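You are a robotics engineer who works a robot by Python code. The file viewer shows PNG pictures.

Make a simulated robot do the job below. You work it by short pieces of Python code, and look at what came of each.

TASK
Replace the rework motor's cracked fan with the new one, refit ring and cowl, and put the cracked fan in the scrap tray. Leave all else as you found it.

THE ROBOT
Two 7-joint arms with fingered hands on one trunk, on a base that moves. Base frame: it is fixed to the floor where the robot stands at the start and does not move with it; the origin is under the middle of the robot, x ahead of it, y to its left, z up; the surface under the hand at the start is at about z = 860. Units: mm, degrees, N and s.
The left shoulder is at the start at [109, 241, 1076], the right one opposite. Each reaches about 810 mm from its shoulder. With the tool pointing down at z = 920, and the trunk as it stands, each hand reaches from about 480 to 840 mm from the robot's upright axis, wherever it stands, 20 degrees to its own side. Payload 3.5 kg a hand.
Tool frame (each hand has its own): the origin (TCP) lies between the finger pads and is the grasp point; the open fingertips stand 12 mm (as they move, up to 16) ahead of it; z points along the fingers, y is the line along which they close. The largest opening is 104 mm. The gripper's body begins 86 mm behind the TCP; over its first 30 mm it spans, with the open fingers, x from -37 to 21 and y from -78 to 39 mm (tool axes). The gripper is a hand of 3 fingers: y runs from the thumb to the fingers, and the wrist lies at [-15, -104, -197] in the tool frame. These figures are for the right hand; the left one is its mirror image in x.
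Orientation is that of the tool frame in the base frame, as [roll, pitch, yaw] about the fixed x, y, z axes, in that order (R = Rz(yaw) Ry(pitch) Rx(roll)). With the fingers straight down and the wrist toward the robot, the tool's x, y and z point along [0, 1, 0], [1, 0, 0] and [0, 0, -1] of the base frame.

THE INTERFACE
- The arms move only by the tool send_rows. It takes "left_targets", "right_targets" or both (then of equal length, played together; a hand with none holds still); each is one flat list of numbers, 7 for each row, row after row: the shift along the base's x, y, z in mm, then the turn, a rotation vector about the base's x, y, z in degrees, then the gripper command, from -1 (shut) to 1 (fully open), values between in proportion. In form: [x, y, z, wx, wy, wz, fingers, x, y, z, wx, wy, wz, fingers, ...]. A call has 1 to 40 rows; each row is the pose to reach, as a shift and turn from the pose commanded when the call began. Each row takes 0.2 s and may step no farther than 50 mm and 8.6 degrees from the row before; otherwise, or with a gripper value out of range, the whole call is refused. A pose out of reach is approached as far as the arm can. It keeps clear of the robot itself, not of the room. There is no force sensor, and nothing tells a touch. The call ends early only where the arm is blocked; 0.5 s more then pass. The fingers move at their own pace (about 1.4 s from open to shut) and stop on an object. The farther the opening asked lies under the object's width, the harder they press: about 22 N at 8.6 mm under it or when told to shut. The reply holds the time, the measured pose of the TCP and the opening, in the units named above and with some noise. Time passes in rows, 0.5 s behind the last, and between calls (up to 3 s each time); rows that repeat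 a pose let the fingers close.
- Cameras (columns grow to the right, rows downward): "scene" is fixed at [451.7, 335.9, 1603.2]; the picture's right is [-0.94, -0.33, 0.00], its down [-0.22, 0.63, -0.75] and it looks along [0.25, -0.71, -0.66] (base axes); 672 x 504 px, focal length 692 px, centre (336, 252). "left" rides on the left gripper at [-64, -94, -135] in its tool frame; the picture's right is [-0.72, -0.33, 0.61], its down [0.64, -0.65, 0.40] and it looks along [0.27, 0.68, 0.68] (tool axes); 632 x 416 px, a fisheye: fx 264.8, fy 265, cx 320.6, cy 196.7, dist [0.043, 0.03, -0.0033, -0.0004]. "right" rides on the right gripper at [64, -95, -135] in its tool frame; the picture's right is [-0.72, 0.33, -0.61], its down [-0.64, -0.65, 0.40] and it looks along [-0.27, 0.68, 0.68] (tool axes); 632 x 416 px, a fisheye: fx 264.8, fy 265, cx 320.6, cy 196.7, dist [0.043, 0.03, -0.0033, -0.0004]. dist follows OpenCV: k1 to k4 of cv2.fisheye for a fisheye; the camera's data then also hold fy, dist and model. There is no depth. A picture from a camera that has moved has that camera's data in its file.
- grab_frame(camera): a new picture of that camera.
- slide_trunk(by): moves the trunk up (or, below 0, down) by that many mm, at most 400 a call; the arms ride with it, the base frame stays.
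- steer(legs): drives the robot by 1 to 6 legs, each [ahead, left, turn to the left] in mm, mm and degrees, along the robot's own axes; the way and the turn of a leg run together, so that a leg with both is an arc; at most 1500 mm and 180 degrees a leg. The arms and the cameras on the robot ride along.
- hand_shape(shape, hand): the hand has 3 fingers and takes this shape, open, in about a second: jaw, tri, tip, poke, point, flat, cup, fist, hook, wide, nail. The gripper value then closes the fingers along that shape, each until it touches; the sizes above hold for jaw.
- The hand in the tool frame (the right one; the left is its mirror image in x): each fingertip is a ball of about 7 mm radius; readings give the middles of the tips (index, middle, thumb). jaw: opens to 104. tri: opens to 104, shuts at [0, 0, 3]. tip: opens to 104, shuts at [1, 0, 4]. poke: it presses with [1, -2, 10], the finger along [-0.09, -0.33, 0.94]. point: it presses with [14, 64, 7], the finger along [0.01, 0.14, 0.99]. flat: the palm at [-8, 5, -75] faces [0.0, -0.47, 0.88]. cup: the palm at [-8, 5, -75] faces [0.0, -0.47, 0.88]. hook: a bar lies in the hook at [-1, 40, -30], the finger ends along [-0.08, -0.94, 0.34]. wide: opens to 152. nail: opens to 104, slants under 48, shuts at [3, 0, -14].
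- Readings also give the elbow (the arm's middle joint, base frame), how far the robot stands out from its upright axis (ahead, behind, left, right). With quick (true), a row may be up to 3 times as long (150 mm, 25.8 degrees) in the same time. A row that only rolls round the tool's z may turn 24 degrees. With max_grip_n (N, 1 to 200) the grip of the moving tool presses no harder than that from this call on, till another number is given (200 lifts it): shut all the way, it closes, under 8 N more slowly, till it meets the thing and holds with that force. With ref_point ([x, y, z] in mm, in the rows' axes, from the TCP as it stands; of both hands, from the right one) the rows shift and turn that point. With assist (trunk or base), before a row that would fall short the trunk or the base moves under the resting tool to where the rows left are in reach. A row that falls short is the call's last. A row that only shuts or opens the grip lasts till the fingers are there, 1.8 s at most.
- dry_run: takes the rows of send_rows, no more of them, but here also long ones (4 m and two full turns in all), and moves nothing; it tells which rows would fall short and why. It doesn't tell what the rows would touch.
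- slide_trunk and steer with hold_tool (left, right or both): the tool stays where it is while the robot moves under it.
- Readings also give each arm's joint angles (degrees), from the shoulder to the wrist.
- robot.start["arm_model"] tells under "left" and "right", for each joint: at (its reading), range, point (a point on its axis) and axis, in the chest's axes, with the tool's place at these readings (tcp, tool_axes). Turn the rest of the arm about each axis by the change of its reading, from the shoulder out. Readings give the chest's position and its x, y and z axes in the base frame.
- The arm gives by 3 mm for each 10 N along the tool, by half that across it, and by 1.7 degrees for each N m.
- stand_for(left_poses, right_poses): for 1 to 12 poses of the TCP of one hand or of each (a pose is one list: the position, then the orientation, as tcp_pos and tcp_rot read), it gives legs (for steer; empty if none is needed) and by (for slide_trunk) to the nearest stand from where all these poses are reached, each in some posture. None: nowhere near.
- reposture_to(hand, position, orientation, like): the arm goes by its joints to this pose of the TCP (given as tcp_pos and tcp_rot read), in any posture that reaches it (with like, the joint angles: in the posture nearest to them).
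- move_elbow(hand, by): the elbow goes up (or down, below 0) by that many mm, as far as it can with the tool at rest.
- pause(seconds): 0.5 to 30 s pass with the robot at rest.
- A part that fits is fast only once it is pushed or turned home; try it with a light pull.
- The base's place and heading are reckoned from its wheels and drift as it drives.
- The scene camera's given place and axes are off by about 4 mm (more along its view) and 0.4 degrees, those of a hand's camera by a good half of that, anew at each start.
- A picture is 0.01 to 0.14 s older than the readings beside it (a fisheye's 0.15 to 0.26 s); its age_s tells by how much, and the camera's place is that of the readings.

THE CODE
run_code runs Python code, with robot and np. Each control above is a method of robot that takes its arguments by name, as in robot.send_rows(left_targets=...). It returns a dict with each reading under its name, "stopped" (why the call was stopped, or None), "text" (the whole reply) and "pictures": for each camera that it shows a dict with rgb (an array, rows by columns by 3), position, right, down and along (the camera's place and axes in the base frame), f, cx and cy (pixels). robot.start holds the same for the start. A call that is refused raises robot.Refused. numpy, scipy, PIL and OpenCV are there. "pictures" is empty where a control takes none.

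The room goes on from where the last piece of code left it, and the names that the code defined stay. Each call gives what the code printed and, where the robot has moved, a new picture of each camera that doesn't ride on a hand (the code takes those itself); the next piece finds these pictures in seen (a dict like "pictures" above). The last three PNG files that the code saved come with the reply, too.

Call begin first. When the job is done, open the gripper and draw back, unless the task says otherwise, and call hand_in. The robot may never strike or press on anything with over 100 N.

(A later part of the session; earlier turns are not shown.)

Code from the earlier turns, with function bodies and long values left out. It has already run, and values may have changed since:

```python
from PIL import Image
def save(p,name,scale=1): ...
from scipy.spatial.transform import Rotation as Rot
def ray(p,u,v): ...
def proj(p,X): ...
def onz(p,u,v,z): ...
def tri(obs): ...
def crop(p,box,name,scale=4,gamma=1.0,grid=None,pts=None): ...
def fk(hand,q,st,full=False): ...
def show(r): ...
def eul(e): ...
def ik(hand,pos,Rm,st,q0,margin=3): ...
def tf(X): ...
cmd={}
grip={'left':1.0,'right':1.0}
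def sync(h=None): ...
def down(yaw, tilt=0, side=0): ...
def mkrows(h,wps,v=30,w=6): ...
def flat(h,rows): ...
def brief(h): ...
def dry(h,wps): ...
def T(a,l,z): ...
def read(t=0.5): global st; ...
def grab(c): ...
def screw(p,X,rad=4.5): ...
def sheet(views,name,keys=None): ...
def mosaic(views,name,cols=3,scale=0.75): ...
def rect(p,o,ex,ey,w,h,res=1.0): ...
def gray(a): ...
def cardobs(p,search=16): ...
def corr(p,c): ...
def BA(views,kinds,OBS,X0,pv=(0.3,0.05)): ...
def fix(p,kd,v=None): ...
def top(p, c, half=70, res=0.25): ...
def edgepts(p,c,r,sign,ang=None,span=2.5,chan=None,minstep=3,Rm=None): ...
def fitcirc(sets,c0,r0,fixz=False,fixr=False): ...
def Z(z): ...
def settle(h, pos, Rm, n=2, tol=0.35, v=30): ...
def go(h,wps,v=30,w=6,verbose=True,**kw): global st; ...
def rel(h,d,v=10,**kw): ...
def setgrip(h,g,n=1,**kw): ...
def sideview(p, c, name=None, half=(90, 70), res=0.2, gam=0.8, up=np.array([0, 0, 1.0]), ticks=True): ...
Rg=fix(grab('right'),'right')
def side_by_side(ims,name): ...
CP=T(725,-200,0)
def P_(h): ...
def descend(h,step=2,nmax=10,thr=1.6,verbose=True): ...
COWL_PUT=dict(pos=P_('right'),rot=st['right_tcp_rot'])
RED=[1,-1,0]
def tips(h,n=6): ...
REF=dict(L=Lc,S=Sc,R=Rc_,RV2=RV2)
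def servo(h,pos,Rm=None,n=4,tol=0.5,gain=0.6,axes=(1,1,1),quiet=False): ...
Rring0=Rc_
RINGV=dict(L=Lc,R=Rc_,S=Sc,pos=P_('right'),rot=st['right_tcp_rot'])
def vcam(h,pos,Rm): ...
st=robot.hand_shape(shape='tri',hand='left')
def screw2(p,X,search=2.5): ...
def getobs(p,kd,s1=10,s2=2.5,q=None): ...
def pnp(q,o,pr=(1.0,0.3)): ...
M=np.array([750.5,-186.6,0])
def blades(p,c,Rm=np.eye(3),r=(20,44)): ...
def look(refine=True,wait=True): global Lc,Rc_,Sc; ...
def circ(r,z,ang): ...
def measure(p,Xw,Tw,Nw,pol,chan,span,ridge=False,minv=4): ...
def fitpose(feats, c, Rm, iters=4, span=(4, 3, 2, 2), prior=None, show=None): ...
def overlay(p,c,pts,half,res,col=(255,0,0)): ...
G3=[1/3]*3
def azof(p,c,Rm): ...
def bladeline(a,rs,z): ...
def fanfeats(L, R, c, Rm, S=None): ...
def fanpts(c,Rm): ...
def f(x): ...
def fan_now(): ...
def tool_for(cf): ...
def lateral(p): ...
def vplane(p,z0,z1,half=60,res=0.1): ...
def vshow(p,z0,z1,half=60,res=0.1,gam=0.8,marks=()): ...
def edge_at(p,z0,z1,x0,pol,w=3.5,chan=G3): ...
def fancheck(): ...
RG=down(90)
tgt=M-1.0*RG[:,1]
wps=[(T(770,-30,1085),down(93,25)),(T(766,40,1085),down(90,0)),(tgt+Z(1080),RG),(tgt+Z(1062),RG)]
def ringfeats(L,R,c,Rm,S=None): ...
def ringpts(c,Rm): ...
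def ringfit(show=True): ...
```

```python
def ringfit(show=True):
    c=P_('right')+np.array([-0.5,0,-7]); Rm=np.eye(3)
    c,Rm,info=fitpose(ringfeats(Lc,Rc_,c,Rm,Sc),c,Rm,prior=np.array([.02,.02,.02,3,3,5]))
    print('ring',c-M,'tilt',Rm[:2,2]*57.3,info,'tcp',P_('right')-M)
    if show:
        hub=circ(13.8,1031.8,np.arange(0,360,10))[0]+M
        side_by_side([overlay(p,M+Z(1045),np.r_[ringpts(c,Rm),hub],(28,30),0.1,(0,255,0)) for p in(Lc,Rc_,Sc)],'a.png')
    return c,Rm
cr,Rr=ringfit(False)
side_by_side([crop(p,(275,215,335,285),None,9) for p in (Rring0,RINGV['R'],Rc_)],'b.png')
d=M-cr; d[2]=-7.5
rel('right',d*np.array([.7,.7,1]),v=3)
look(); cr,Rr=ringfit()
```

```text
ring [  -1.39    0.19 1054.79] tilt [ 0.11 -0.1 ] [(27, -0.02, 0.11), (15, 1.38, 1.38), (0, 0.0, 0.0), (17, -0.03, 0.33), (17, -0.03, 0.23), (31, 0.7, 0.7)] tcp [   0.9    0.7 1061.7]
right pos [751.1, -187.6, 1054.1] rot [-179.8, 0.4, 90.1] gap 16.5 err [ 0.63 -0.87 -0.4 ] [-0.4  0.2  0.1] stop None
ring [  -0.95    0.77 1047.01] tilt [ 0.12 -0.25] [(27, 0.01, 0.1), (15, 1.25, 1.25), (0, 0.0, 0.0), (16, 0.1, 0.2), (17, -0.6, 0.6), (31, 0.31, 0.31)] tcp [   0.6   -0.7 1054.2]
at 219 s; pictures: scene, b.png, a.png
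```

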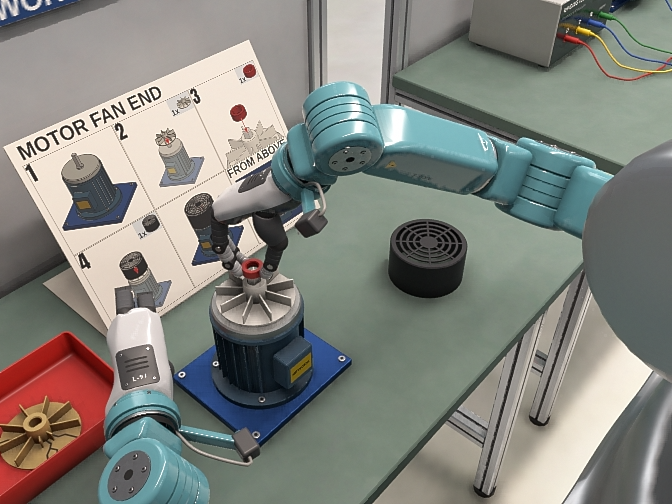

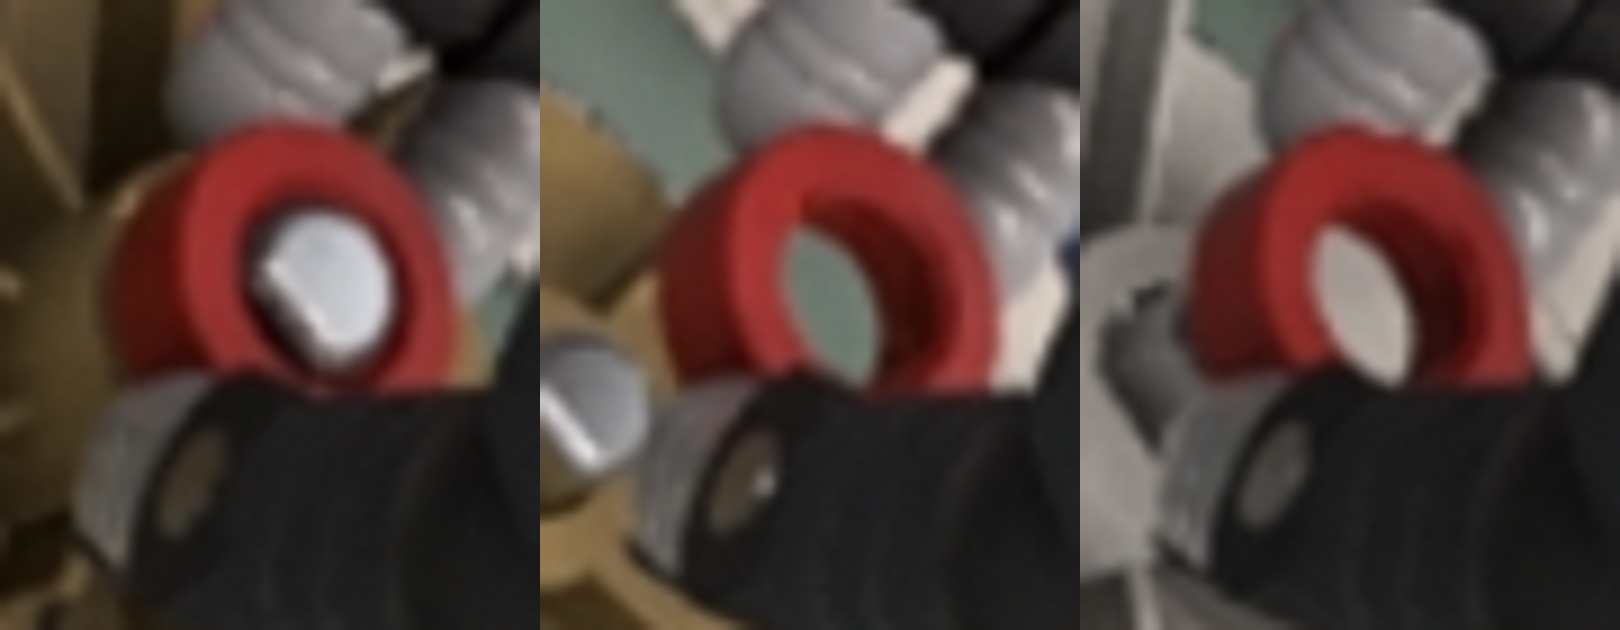

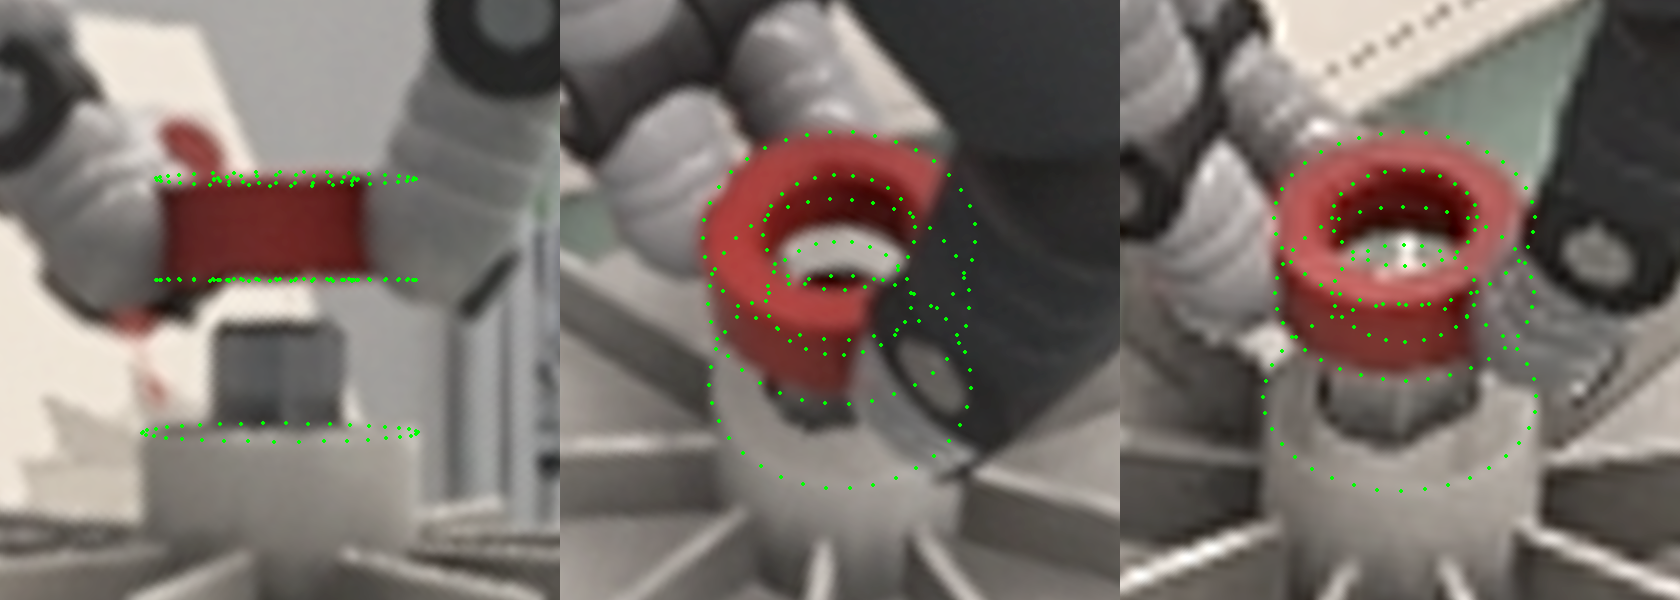

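```python
hit=descend('right',2,12,4.0); print('hit',hit)
look(); brief('right')
side_by_side([vshow(Lc,1015,1065,half=35,res=0.08,marks=(0,)),sideview(Rc_,M+Z(1038),None,(30,30),0.1)],'a.png')
```

```text
z [750.8, -186.6, 1051.1] [-179.8, 0.3, 90.1] lag -1.1 gap 16.0
  z [752.1, -185.5, 1050.1] [-179.8, 0.3, 90.1] lag -0.1 gap 16.4
  z [750.7, -186.9, 1048.6] [-179.8, 0.3, 90.1] lag 0.4 gap 16.4
  z [750.9, -186.5, 1046.4] [-179.8, 0.4, 90.1] lag 0.2 gap 16.4
  z [752.4, -186.6, 1046.3] [-179.8, 0.3, 90.1] lag 2.1 gap 16.4
  z [750.7, -186.8, 1043.8] [-179.9, 0.4, 90.1] lag 1.6 gap 16.5
  z [751.5, -186.5, 1043.1] [179.9, 0.4, 90.1] lag 2.9 gap 17.5
  z [751.8, -186.4, 1042.6] [179.7, 0.5, 90.1] lag 4.4 gap 17.9
hit True
right pos [751.9, -186.0, 1042.0] rot [179.9, 0.3, 90.0] gap 17.9 err [1.43 0.73 3.5 ] [-0.3 -0.1  0. ] stop None
at 224 s; pictures: scene, a.png
```

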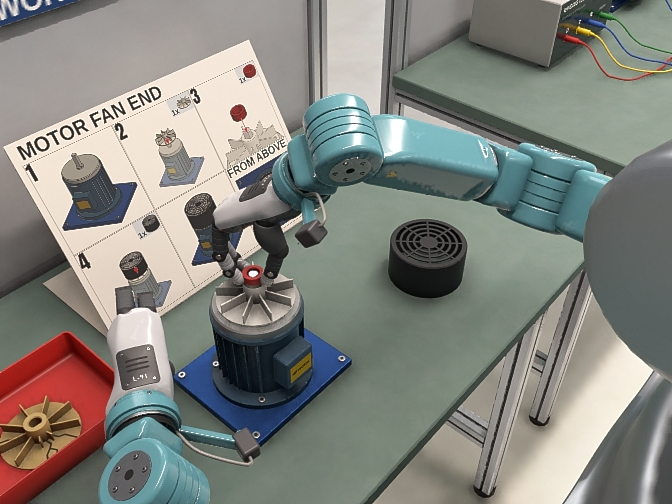

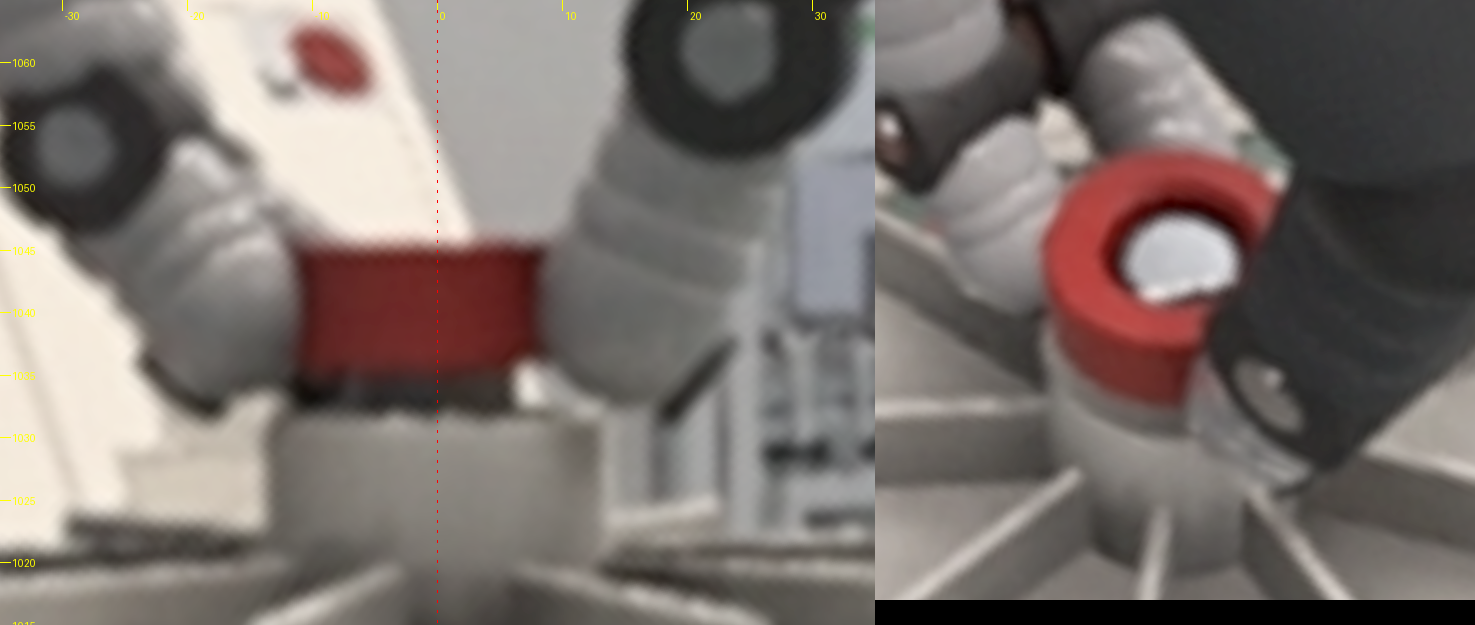

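```python
rel('right',[0,0,3],v=3)
setgrip('right',-0.33)
rel('right',[0,0,3.5],v=3)
look(); brief('right')
side_by_side([vshow(Lc,1015,1065,half=35,res=0.08,marks=(0,)),sideview(Rc_,M+Z(1038),None,(30,30),0.1)],'a.png')
```

```text
right pos [751.6, -186.0, 1042.2] rot [-180.0, 0.3, 90.0] gap 17.9 err [1.13 0.73 0.7 ] [-0.3  0.   0. ] stop None
right pos [750.6, -185.1, 1040.9] rot [-179.7, 0.1, 90.1] gap 36.4 err [ 0.13  1.63 -0.6 ] [-0.1  0.3  0.1] stop None
right pos [751.2, -185.0, 1044.3] rot [-179.7, 0.1, 90.1] gap 36.5 err [ 0.73  1.73 -0.7 ] [-0.1  0.3  0.1] stop None
right pos [751.2, -185.0, 1044.3] rot [-179.7, 0.1, 90.1] gap 36.5 err [ 0.73  1.73 -0.7 ] [-0.1  0.3  0.1] stop None
at 227 s; pictures: scene, a.png
```

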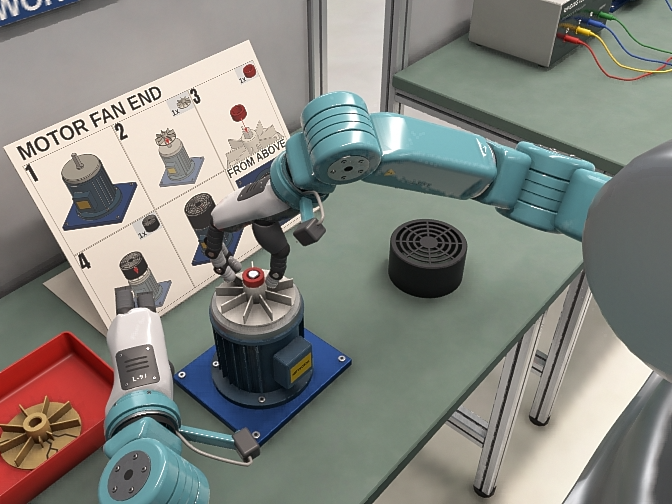

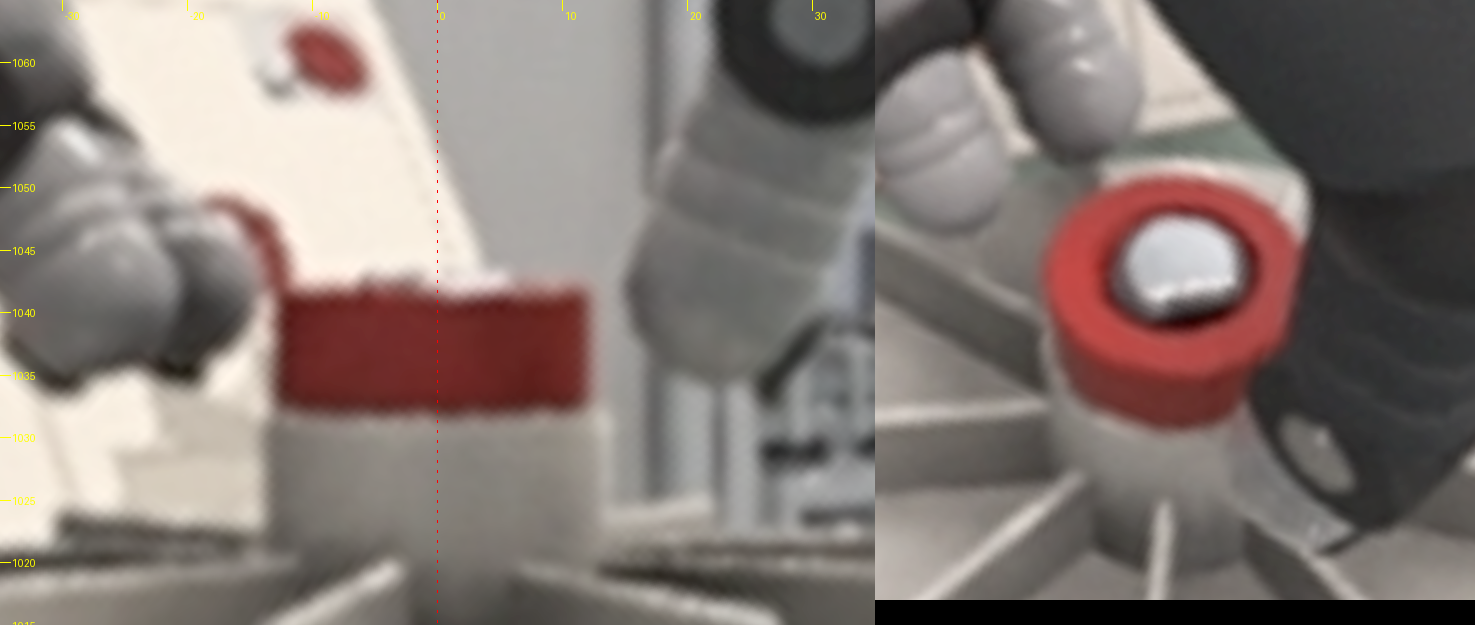

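```python
rel('right',[-1,-1,14],v=5)
setgrip('right',-0.86)
servo('right',M+np.array([-1.5,0.2,1056]),None,n=3,tol=0.7,gain=0.5)
look(); print(st['right_fingertips'])
side_by_side([vshow(Lc,1020,1070,half=35,res=0.08,marks=(0,)),sideview(Rc_,M+Z(1044),None,(30,30),0.1),sideview(Sc,M+Z(1044),None,(25,30),0.1)],'a.png')
```

```text
right pos [750.4, -186.4, 1060.0] rot [-179.7, 0.1, 90.1] gap 36.5 err [0.93 1.33 1.  ] [-0.1  0.3  0.1] stop None
right pos [750.4, -186.2, 1060.1] rot [-179.7, 0.1, 90.1] gap 5.5 err [0.93 1.53 1.1 ] [-0.1  0.3  0.1] stop None
right at [749.5, -187.5, 1057.3] [-179.7, 0.1, 90.1] off [ 0.5 -1.1  1.3] gap 7.0 tries 3
[[7.6, 11.2, 4.2], [-8.6, 11.2, 4.1], [-0.4, -11.9, 3.0]]
at 231 s; pictures: scene, a.png
```

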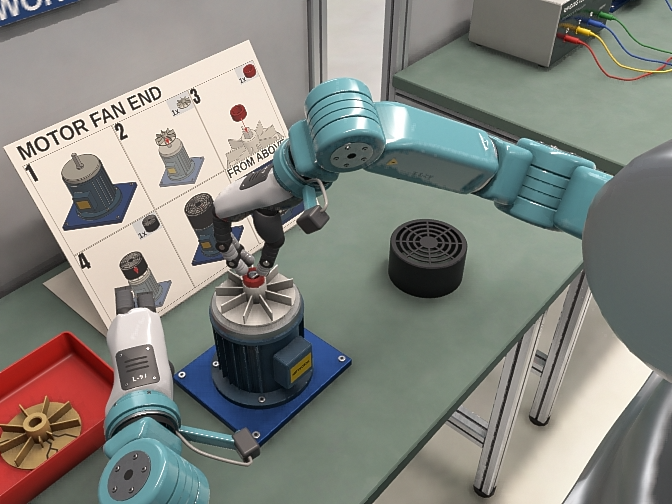

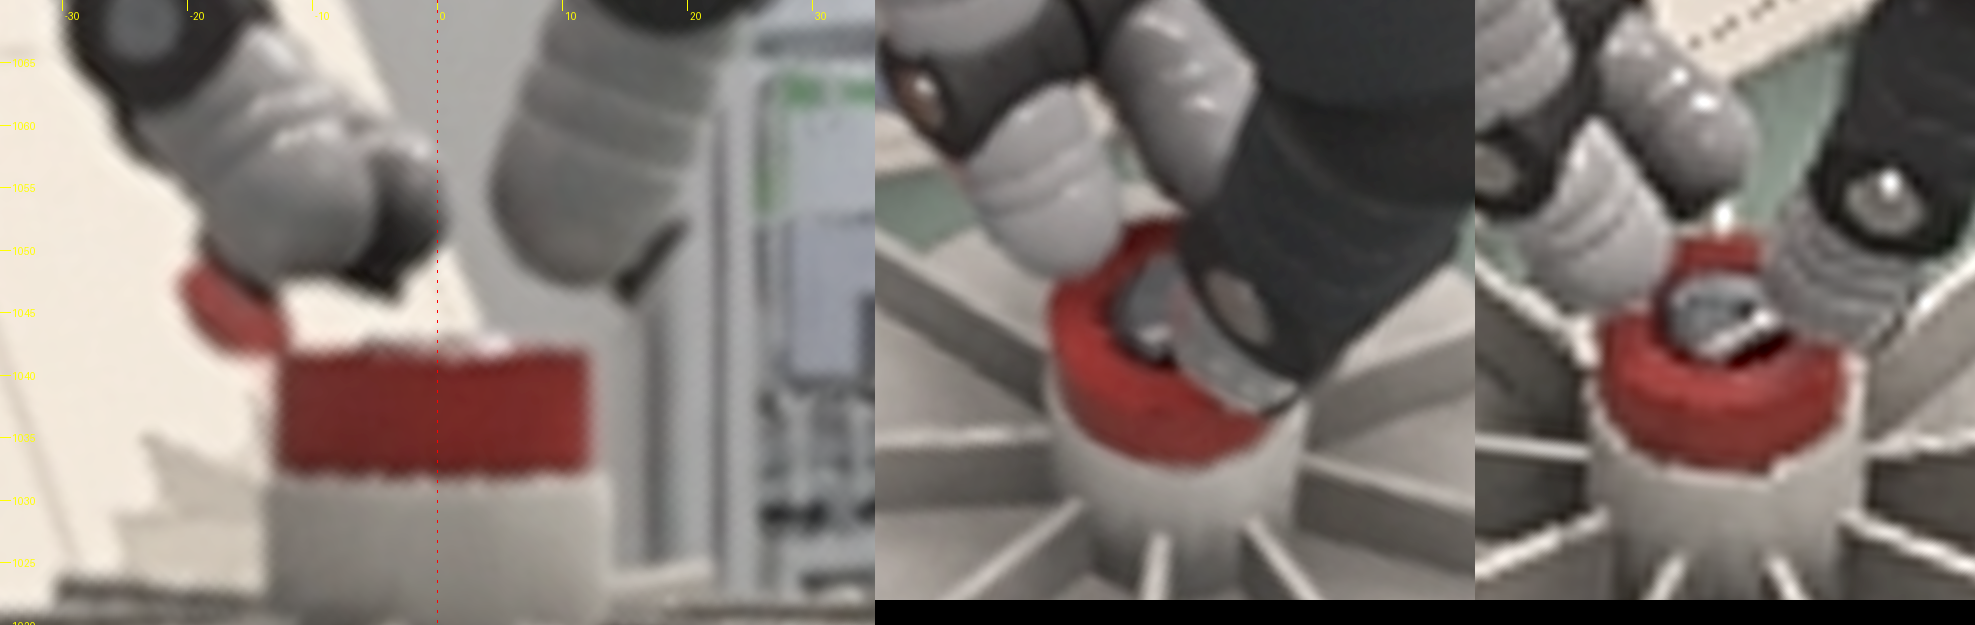

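```python
setgrip('right',-0.92); read(); print(st['right_fingertips'])
hit=descend('right',2,9,5.5); print('hit',hit)
look(); brief('right'); print(st['right_fingertips'])
a=vshow(Lc,1020,1065,half=30,res=0.08,marks=(0,))
rel('right',[0,0,22],v=5)
look()
side_by_side([a,vshow(Lc,1020,1065,half=30,res=0.08,marks=(0,))],'a.png')
```

```text
right pos [749.5, -187.7, 1057.2] rot [-179.7, 0.1, 90.1] gap 7.3 err [0.28 0.13 0.3 ] [-0.1  0.3  0.1] stop None
[[9.2, 6.3, 3.0], [-8.7, 7.0, 1.4], [0.2, -2.9, 1.0]]
  z [749.5, -187.0, 1055.0] [-179.7, 0.1, 90.1] lag -0.3 gap 2.5
  z [749.0, -187.4, 1054.2] [-179.8, 0.1, 90.1] lag 0.9 gap 2.5
  z [749.2, -187.4, 1054.1] [-179.9, 0.2, 90.2] lag 2.8 gap 2.5
  z [749.1, -187.7, 1054.4] [179.7, 0.2, 89.9] lag 5.1 gap 2.3
  z [750.9, -187.9, 1053.8] [179.7, 0.2, 89.8] lag 6.5 gap 3.4
hit True
right pos [750.9, -187.9, 1053.7] rot [179.7, 0.2, 89.8] gap 3.6 err [ 1.68 -0.07  6.8 ] [-0.2 -0.3 -0.2] stop None
[[8.5, 7.8, 2.4], [-9.4, 9.0, 3.4], [-0.4, -10.4, 3.3]]
right pos [750.0, -185.3, 1067.5] rot [-179.7, 0.3, 90.1] gap 2.2 err [ 0.78  2.53 -1.4 ] [-0.3  0.3  0.1] stop None
at 237 s; pictures: scene, a.png
```

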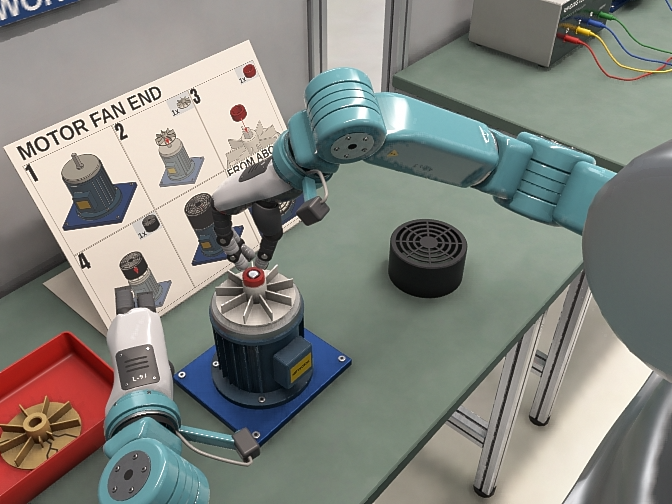

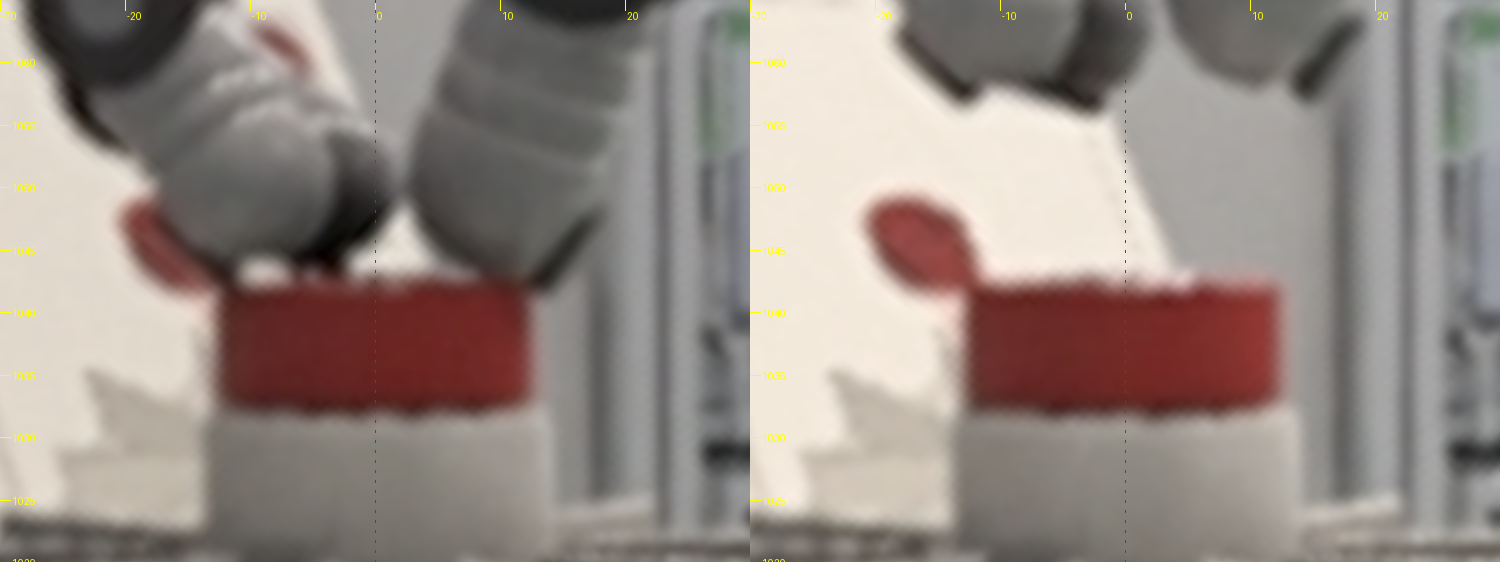

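```python
setgrip('right',-0.33)
go('right',[(M+np.array([-1.0,0,1050]),None)],v=6); servo('right',M+np.array([-0.5,0,1042.0]),None,n=3,tol=0.8,gain=0.6)
setgrip('right',-1,n=3,max_grip_n=1.5); read(1.5); brief('right')
look(); a=vshow(Lc,1020,1065,half=30,res=0.1,marks=(0,))
for i in range(2): rel('right',[0,0,1.7],v=2)
look(); b=vshow(Lc,1020,1065,half=30,res=0.1,marks=(0,))
side_by_side([a,b],'a.png')
```

```text
right pos [750.1, -185.3, 1067.4] rot [-179.7, 0.3, 90.1] gap 31.1 err [ 0.88  2.53 -1.5 ] [-0.3  0.3  0.1] stop None
right pos [751.0, -186.0, 1051.5] rot [-179.7, 0.3, 90.1] gap 31.1 err [1.5 0.6 1.5] [-0.3  0.3  0.1] stop None
right at [749.5, -185.9, 1042.4] [-179.7, 0.3, 90.1] off [-0.5  0.7  0.4] gap 31.1 tries 3
right pos [750.1, -185.9, 1042.2] rot [-179.7, 0.3, 90.1] gap 19.8 err [1.08 1.6  0.06] [-0.3  0.3  0.1] stop None
right pos [750.1, -185.9, 1042.2] rot [-179.7, 0.3, 90.1] gap 19.8 err [1.08 1.6  0.06] [-0.3  0.3  0.1] stop None
right pos [749.8, -185.5, 1042.3] rot [-179.7, 0.3, 90.1] gap 19.5 err [ 0.78  2.   -1.54] [-0.3  0.3  0.1] stop None
right pos [750.4, -185.9, 1044.1] rot [-179.8, 0.3, 90.1] gap 19.4 err [ 1.38  1.6  -1.44] [-0.3  0.2  0.1] stop None
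at 246 s; pictures: scene, a.png
```

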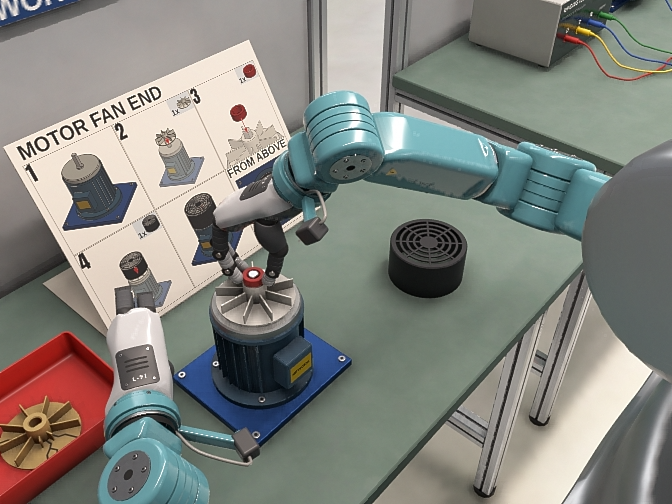

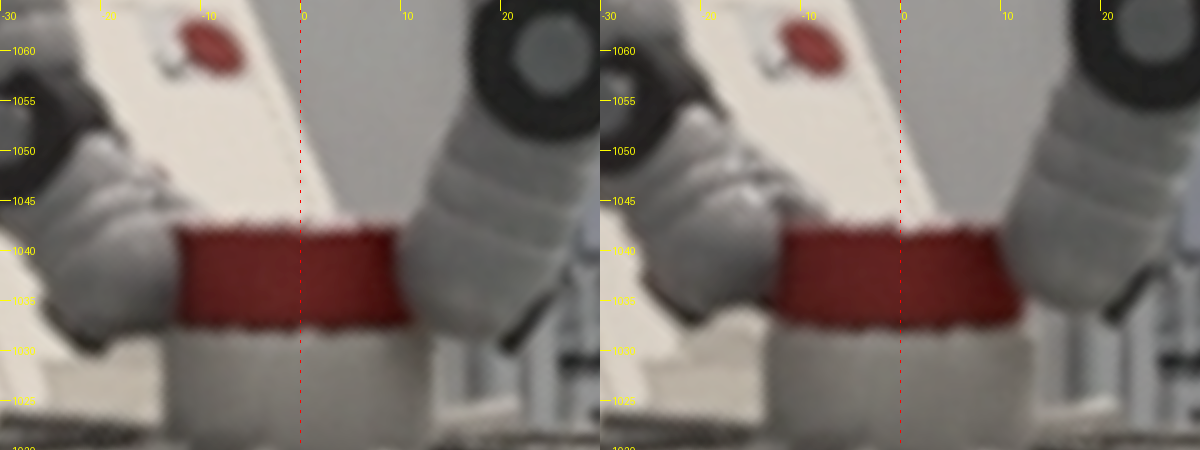

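```python
setgrip('right',-0.3,max_grip_n=200)
rel('right',[0,0,45],v=10)
go('right',[(T(745,-100,1090),down(82)),(CP+Z(1010),down(78))],v=25)
st=robot.hand_shape(shape='wide',hand='right'); grip['right']=1.0
look()
side_by_side([crop(REF['S'],(230,255,280,305),None,12),crop(Sc,(230,255,280,305),None,12)],'a.png')
CV=[Rc_]
c=np.r_[COWL_PUT['pos'][:2],924.]
go('right',[(np.r_[c[:2],965],down(78))],v=12); look(); CV.append(Rc_); print(Rc_['nobs'])
x=np.r_[c,13.6]
for it in range(3):
    x,e,n=fitcirc([(p,edgepts(p,x[:3],x[3],-1,span=3)) for p in CV+[Sc]],x[:3],x[3],fixr=True); print(x,e,n)
side_by_side([Image.fromarray(top(p,x[:3],70,0.28)) for p in CV+[Sc]],'b.png')
```

```text
right pos [749.8, -185.8, 1044.9] rot [-179.7, 0.3, 90.1] gap 33.0 err [ 0.78  1.7  -0.64] [-0.3  0.3  0.1] stop None
right pos [750.4, -185.7, 1090.7] rot [-179.7, 0.3, 90.1] gap 33.0 err [1.38 1.8  0.16] [-0.3  0.3  0.1] stop None
right pos [601.6, -456.7, 1008.3] rot [180.0, 0.2, 78.3] gap 33.0 err [ 4.31  0.33 -1.7 ] [-0.2  0.   0.3] stop None
right pos [599.7, -458.2, 964.8] rot [180.0, 0.2, 78.3] gap 151.7 err [ 1.9 -0.2 -0.2] [-0.2  0.   0.3] stop None
(10, np.float64(0.03))
[ 598.94 -457.62  921.96   13.6 ] 0.2745265177042562 163
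[ 599.16 -457.83  921.43   13.6 ] 0.25420806022169984 173
[ 599.14 -457.79  921.48   13.6 ] 0.21788917772720495 171
at 256 s; pictures: scene, a.png, b.png
```

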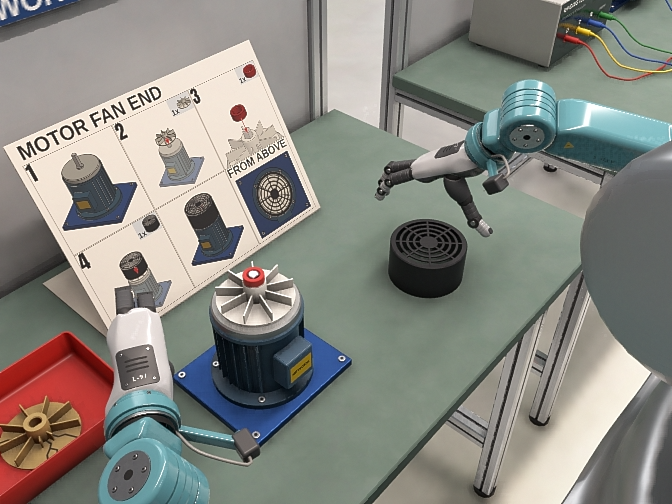

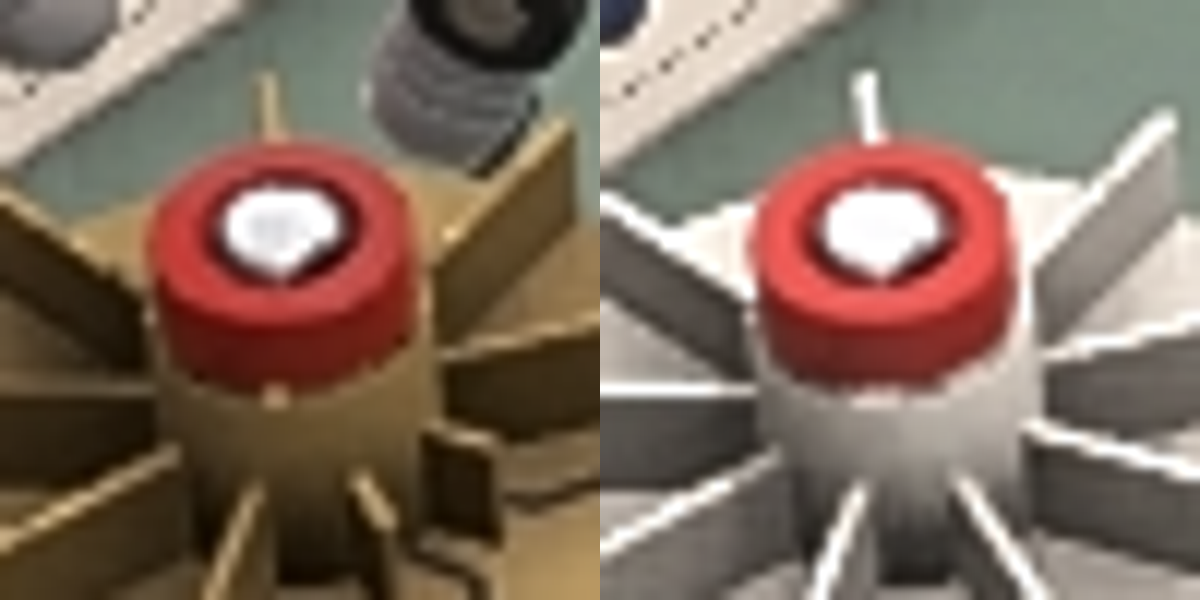

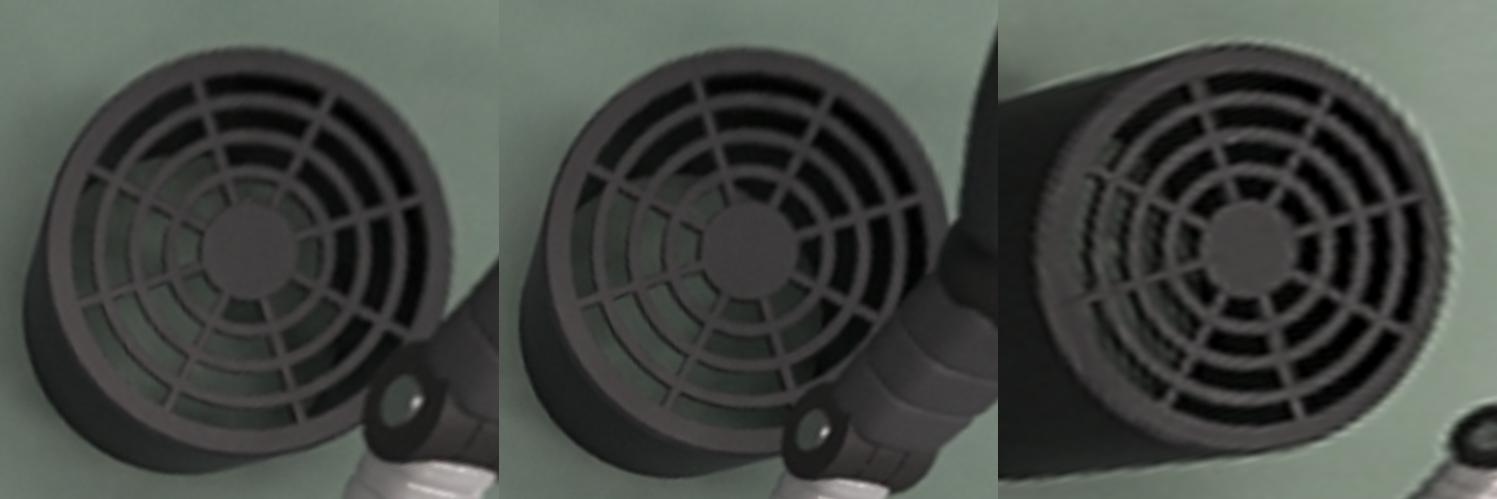

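```python
CC=np.r_[x[:2],0]
setgrip('right',0.78,verbose=False)
go('right',[(CC+Z(930),down(78))],v=8); servo('right',CC+Z(925),down(78),n=2,gain=0.5)
rel('right',[0,0,-14],v=4); servo('right',CC+Z(909),down(78),n=3,tol=0.8,gain=0.5)
setgrip('right',-1,n=2); read(1); brief('right'); print(st['right_fingertips'])
rel('right',[0,0,10],v=4); rel('right',[0,0,30],v=10)
look(); print(st['right_fingertips'])
side_by_side([crop(p,(190,140,400,360),None,3.5,gamma=.7) for p in (Rg,Rc_)],'a.png')
```

```text
right pos [600.1, -457.8, 929.5] rot [180.0, 0.2, 78.2] gap 134.4 err [ 0.96 -0.01 -0.5 ] [-0.2  0.   0.2] stop None
right at [598.9, -456.9, 926.4] [-179.9, 0.0, 77.9] off [-0.24  0.89  1.4 ] gap 134.4 tries 2
right pos [599.2, -457.9, 912.0] rot [-179.8, 0.0, 77.9] gap 134.4 err [ 0.91  0.49 -0.05] [-0.2  0.2  0.2] stop None
right at [598.6, -457.8, 910.7] [-179.9, 0.0, 77.9] off [-0.54 -0.01  1.7 ] gap 134.4 tries 3
right pos [598.1, -457.7, 911.0] rot [-179.7, 0.1, 77.9] gap 113.8 err [0.6  0.73 1.3 ] [-0.2  0.6 -0. ] stop None
right pos [597.5, -456.4, 912.8] rot [-179.5, 0.2, 77.8] gap 112.2 err [-0.    2.03  3.1 ] [-0.2  0.9 -0.1] stop None
[[6.0, 64.4, -1.2], [-10.9, 64.0, 1.3], [1.5, -61.4, 0.3]]
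right pos [597.6, -458.1, 919.2] rot [179.8, 0.2, 77.9] gap 112.2 err [ 0.1   0.33 -0.5 ] [-0.4  0.2 -0. ] stop None
right pos [596.7, -458.4, 949.6] rot [179.8, 0.2, 77.9] gap 112.1 err [-0.8   0.03 -0.1 ] [-0.4  0.2 -0. ] stop None
[[6.3, 63.0, -1.5], [-10.8, 63.1, 2.8], [-0.6, -61.8, 0.1]]
at 268 s; pictures: scene, a.png
```

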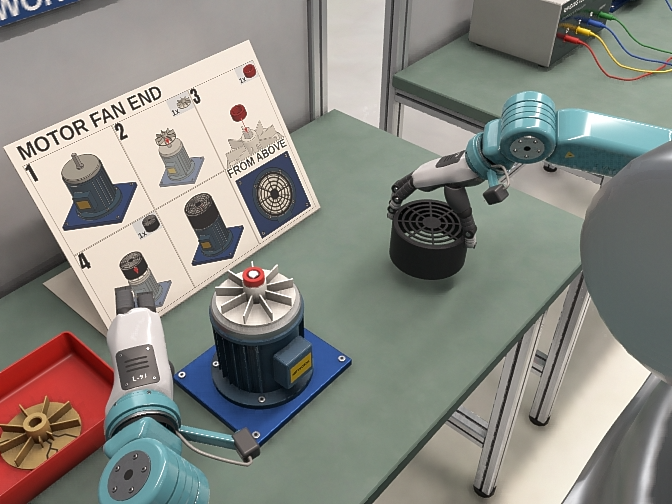

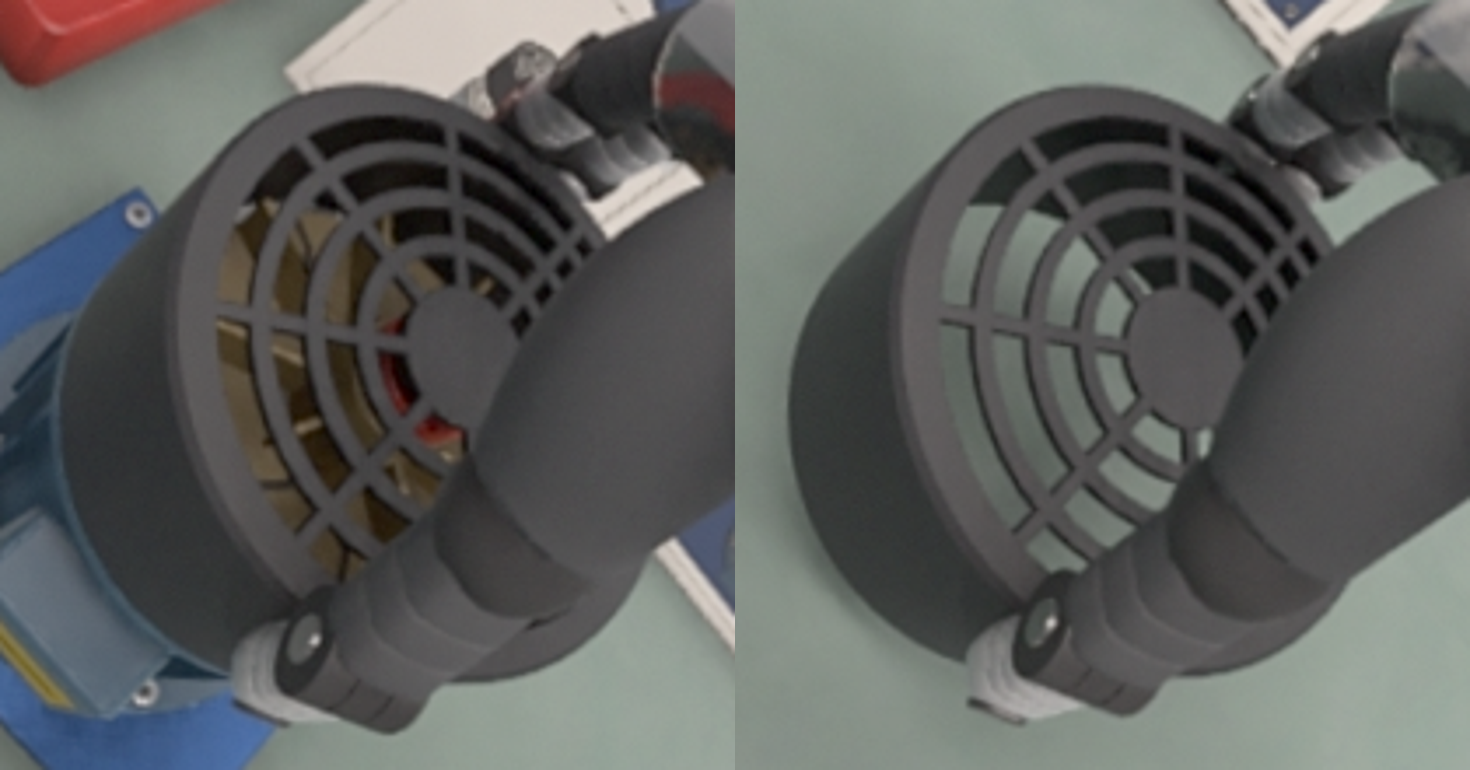

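```python
RC=down(85.2)
wps=[(CC+Z(1125),down(80)),(M+Z(1128),RC),(M+Z(1108),RC)]
dry('right',wps); go('right',wps,v=18)
go('left',[(T(785,255,1010),down(41,50))],v=10)
look(); print(Lc['nobs'],Rc_['nobs'])
def cowlfeats(L,R,S,c,Rm):
    fs=[]; az=azof(R,c,Rm)
    fs.append((R,*circ(CR,0,az+np.arange(-62,10,3)),1,G3,False))
    fs.append((R,*circ(13.6,CH,np.arange(0,360,10)[np.cos(np.radians(np.arange(0,360,10)-az+100))>-0.3]),0,G3,False))
    az=azof(L,c,Rm)
    for s in(1,-1):
        a=np.radians(az+s*np.degrees(np.arccos(CR/np.linalg.norm((L['position']-c)[:2])))); n=np.array([np.cos(a),np.sin(a),0]); zs=np.arange(3,38,1.5)
        fs.append((L,n*CR+zs[:,None]*Z(1),np.tile(Z(1),(len(zs),1)),np.tile(n,(len(zs),1)),1,G3,False))
    X,Tt,N=circ(CR,0,(az+180 if L['position'][2]<c[2] else az)+np.arange(-70,71,4)); N[:]=[0,0,-1]
    fs.append((L,X,Tt,N,1,G3,False))
    az=azof(S,c,Rm)
    fs.append((S,*circ(CR,0,az+np.arange(-85,86,4)),1,G3,False))
    for s in(1,-1):
        a=np.radians(az+s*np.degrees(np.arccos(CR/np.linalg.norm((S['position']-c)[:2])))); n=np.array([np.cos(a),np.sin(a),0]); zs=np.arange(3,30,2.)
        fs.append((S,n*CR+zs[:,None]*Z(1),np.tile(Z(1),(len(zs),1)),np.tile(n,(len(zs),1)),1,G3,False))
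    return fs
CR,CH=57.0,62.5
def cowlpts(c,Rm): return np.concatenate([circ(CR,0,np.arange(0,360,4))[0],circ(CR,CH-2,np.arange(0,360,4))[0],circ(13.6,CH,np.arange(0,360,15))[0]])@Rm.T+c
def cowlfit(show=True):
    c=P_('right')+np.array([0,0,-52]); Rm=np.eye(3)
    c,Rm,info=fitpose(cowlfeats(Lc,Rc_,Sc,c,Rm),c,Rm,span=(5,3,2,2),prior=np.array([.02,.02,.02,.05,.05,5]))
    print('cowl',c-M,'tilt',Rm[:2,2]*57.3,info,'tcp',P_('right')-M)
    if show:
        mot=np.concatenate([circ(54,994,np.arange(0,360,4))[0],circ(57,987,np.arange(0,360,4))[0]])+M
        side_by_side([overlay(p,M+Z(c[2]+5),np.r_[cowlpts(c,Rm),mot],(80,90),0.25,(0,255,0)) for p in(Lc,Rc_,Sc)],'a.png')
    return c,Rm
cc,Rcw=cowlfit()
```

```text
every row is in reach
right fingertips at the last pose, as now bent (base frame): [[814.0, -185.0, 1109.0], [813.0, -202.0, 1105.0], [689.0, -181.0, 1108.0]]
right pos [750.6, -184.2, 1106.1] rot [-179.9, 0.0, 85.5] gap 111.4 err [ 0.1  2.4 -1.9] [0.  0.1 0.3] stop None
left pos [822.8, -56.7, 1009.5] rot [130.1, -0.2, 40.7] gap 43.0 err [-0.56  0.93 -0.5 ] [ 0.2 -0.1 -0.3] stop None
(11, np.float64(0.03)) (13, np.float64(0.05))
cowl [   1.07    1.37 1053.61] tilt [-1.18 -0.63] [(24, 0.09, 0.1), (20, -0.4, 0.55), (21, -0.22, 0.22), (24, -0.42, 0.42), (36, 0.0, 0.09), (41, -0.08, 0.11), (11, -0.82, 0.82), (14, -0.12, 0.27)] tcp [   0.1    0.4 1105.5]
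at 276 s; pictures: scene, a.png
```

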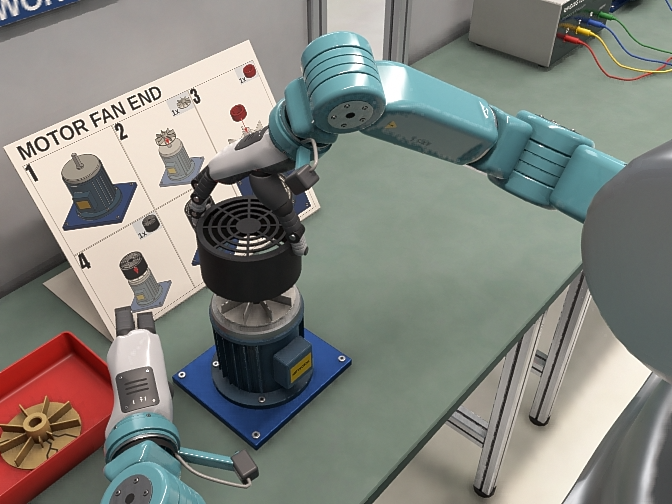

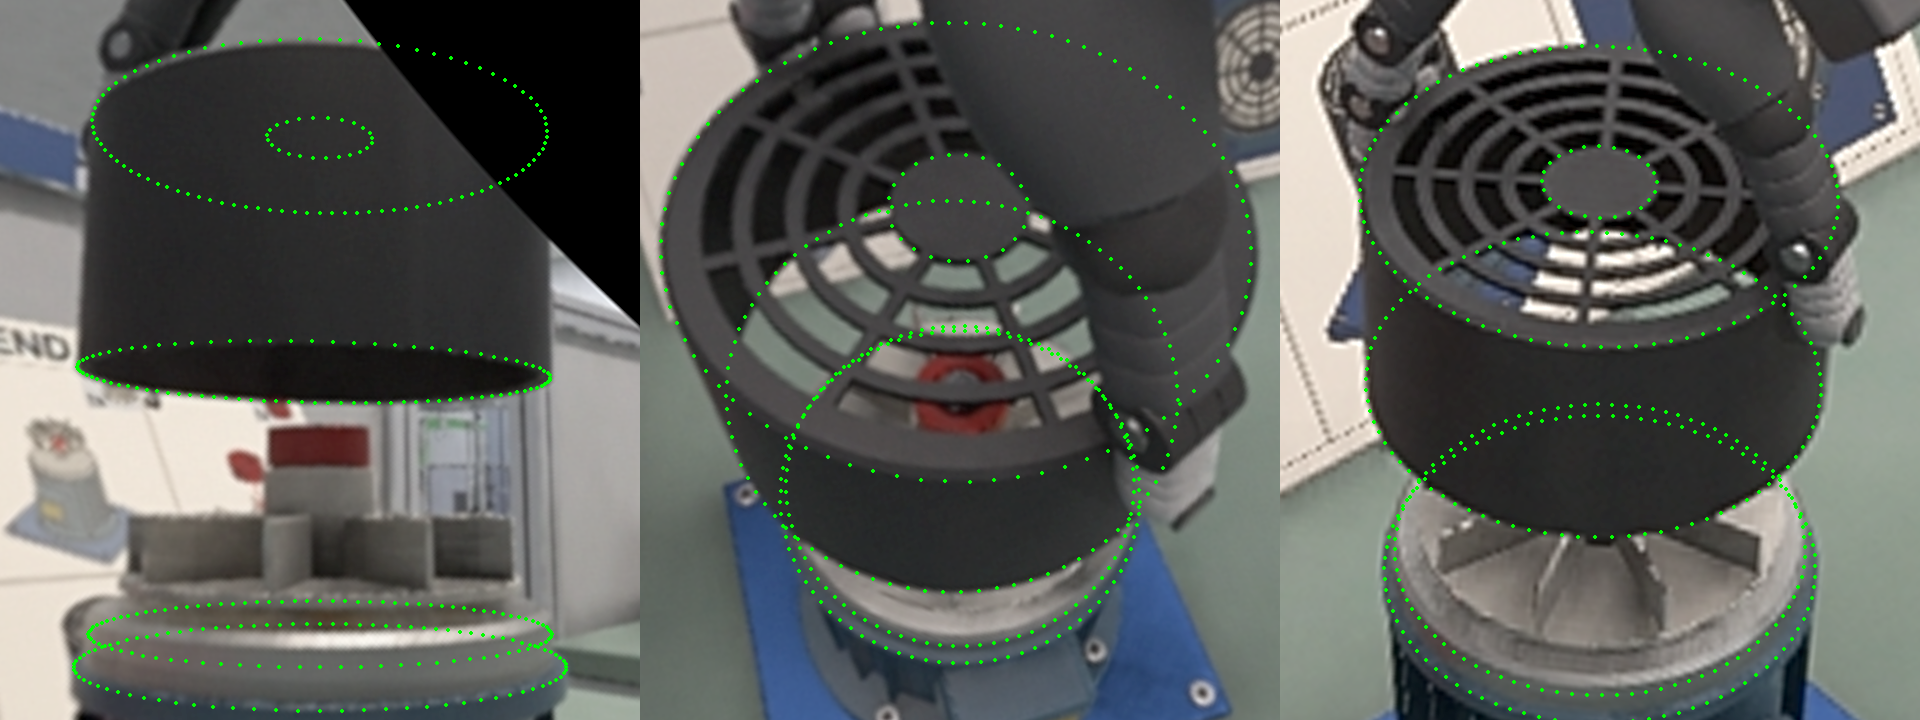

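```python
def cowlstep(cc,Rcw,z,gain=0.8,v=5):
    dR=Rot.from_rotvec(np.cross(Rcw[:,2],Z(1))*gain).as_matrix()
    t=P_('right'); newt=cc+dR@(t-cc); d=(M-cc)*gain; d[2]=z-cc[2]
    return go('right',[(cmd['right'][0]+(newt-t)+d,dR@cmd['right'][1])],v=v)
cowlstep(cc,Rcw,1030); look(); cc,Rcw=cowlfit(False)
cowlstep(cc,Rcw,1004); look(); cc,Rcw=cowlfit()
```

```text
right pos [752.1, -185.1, 1084.5] rot [-179.2, 0.9, 85.5] gap 111.1 err [1.59 2.14 0.09] [-0.3 -0.1  0.3] stop None
cowl [   2.13    0.88 1030.91] tilt [-0.19 -0.05] [(24, 0.16, 0.21), (18, -0.4, 0.45), (24, -0.29, 0.29), (24, -0.41, 0.41), (27, -0.0, 0.1), (42, -0.1, 0.1), (13, -0.59, 0.59), (14, -0.31, 0.31)] tcp [   1.5    1.3 1084.6]
right pos [749.9, -187.9, 1056.3] rot [-178.8, 1.2, 85.5] gap 111.2 err [ 0.95  0.01 -1.2 ] [-0.6  0.2  0.3] stop None
cowl [  -0.6     0.74 1003.85] tilt [0.06 0.4 ] [(24, 0.32, 0.6), (19, 0.1, 0.68), (24, -0.0, 0.0), (24, -0.11, 0.11), (36, 0.0, 0.02), (42, -0.11, 0.49), (12, -0.75, 0.75), (14, -0.11, 0.11)] tcp [  -0.7   -1.4 1056.4]
at 280 s; pictures: scene, a.png
```

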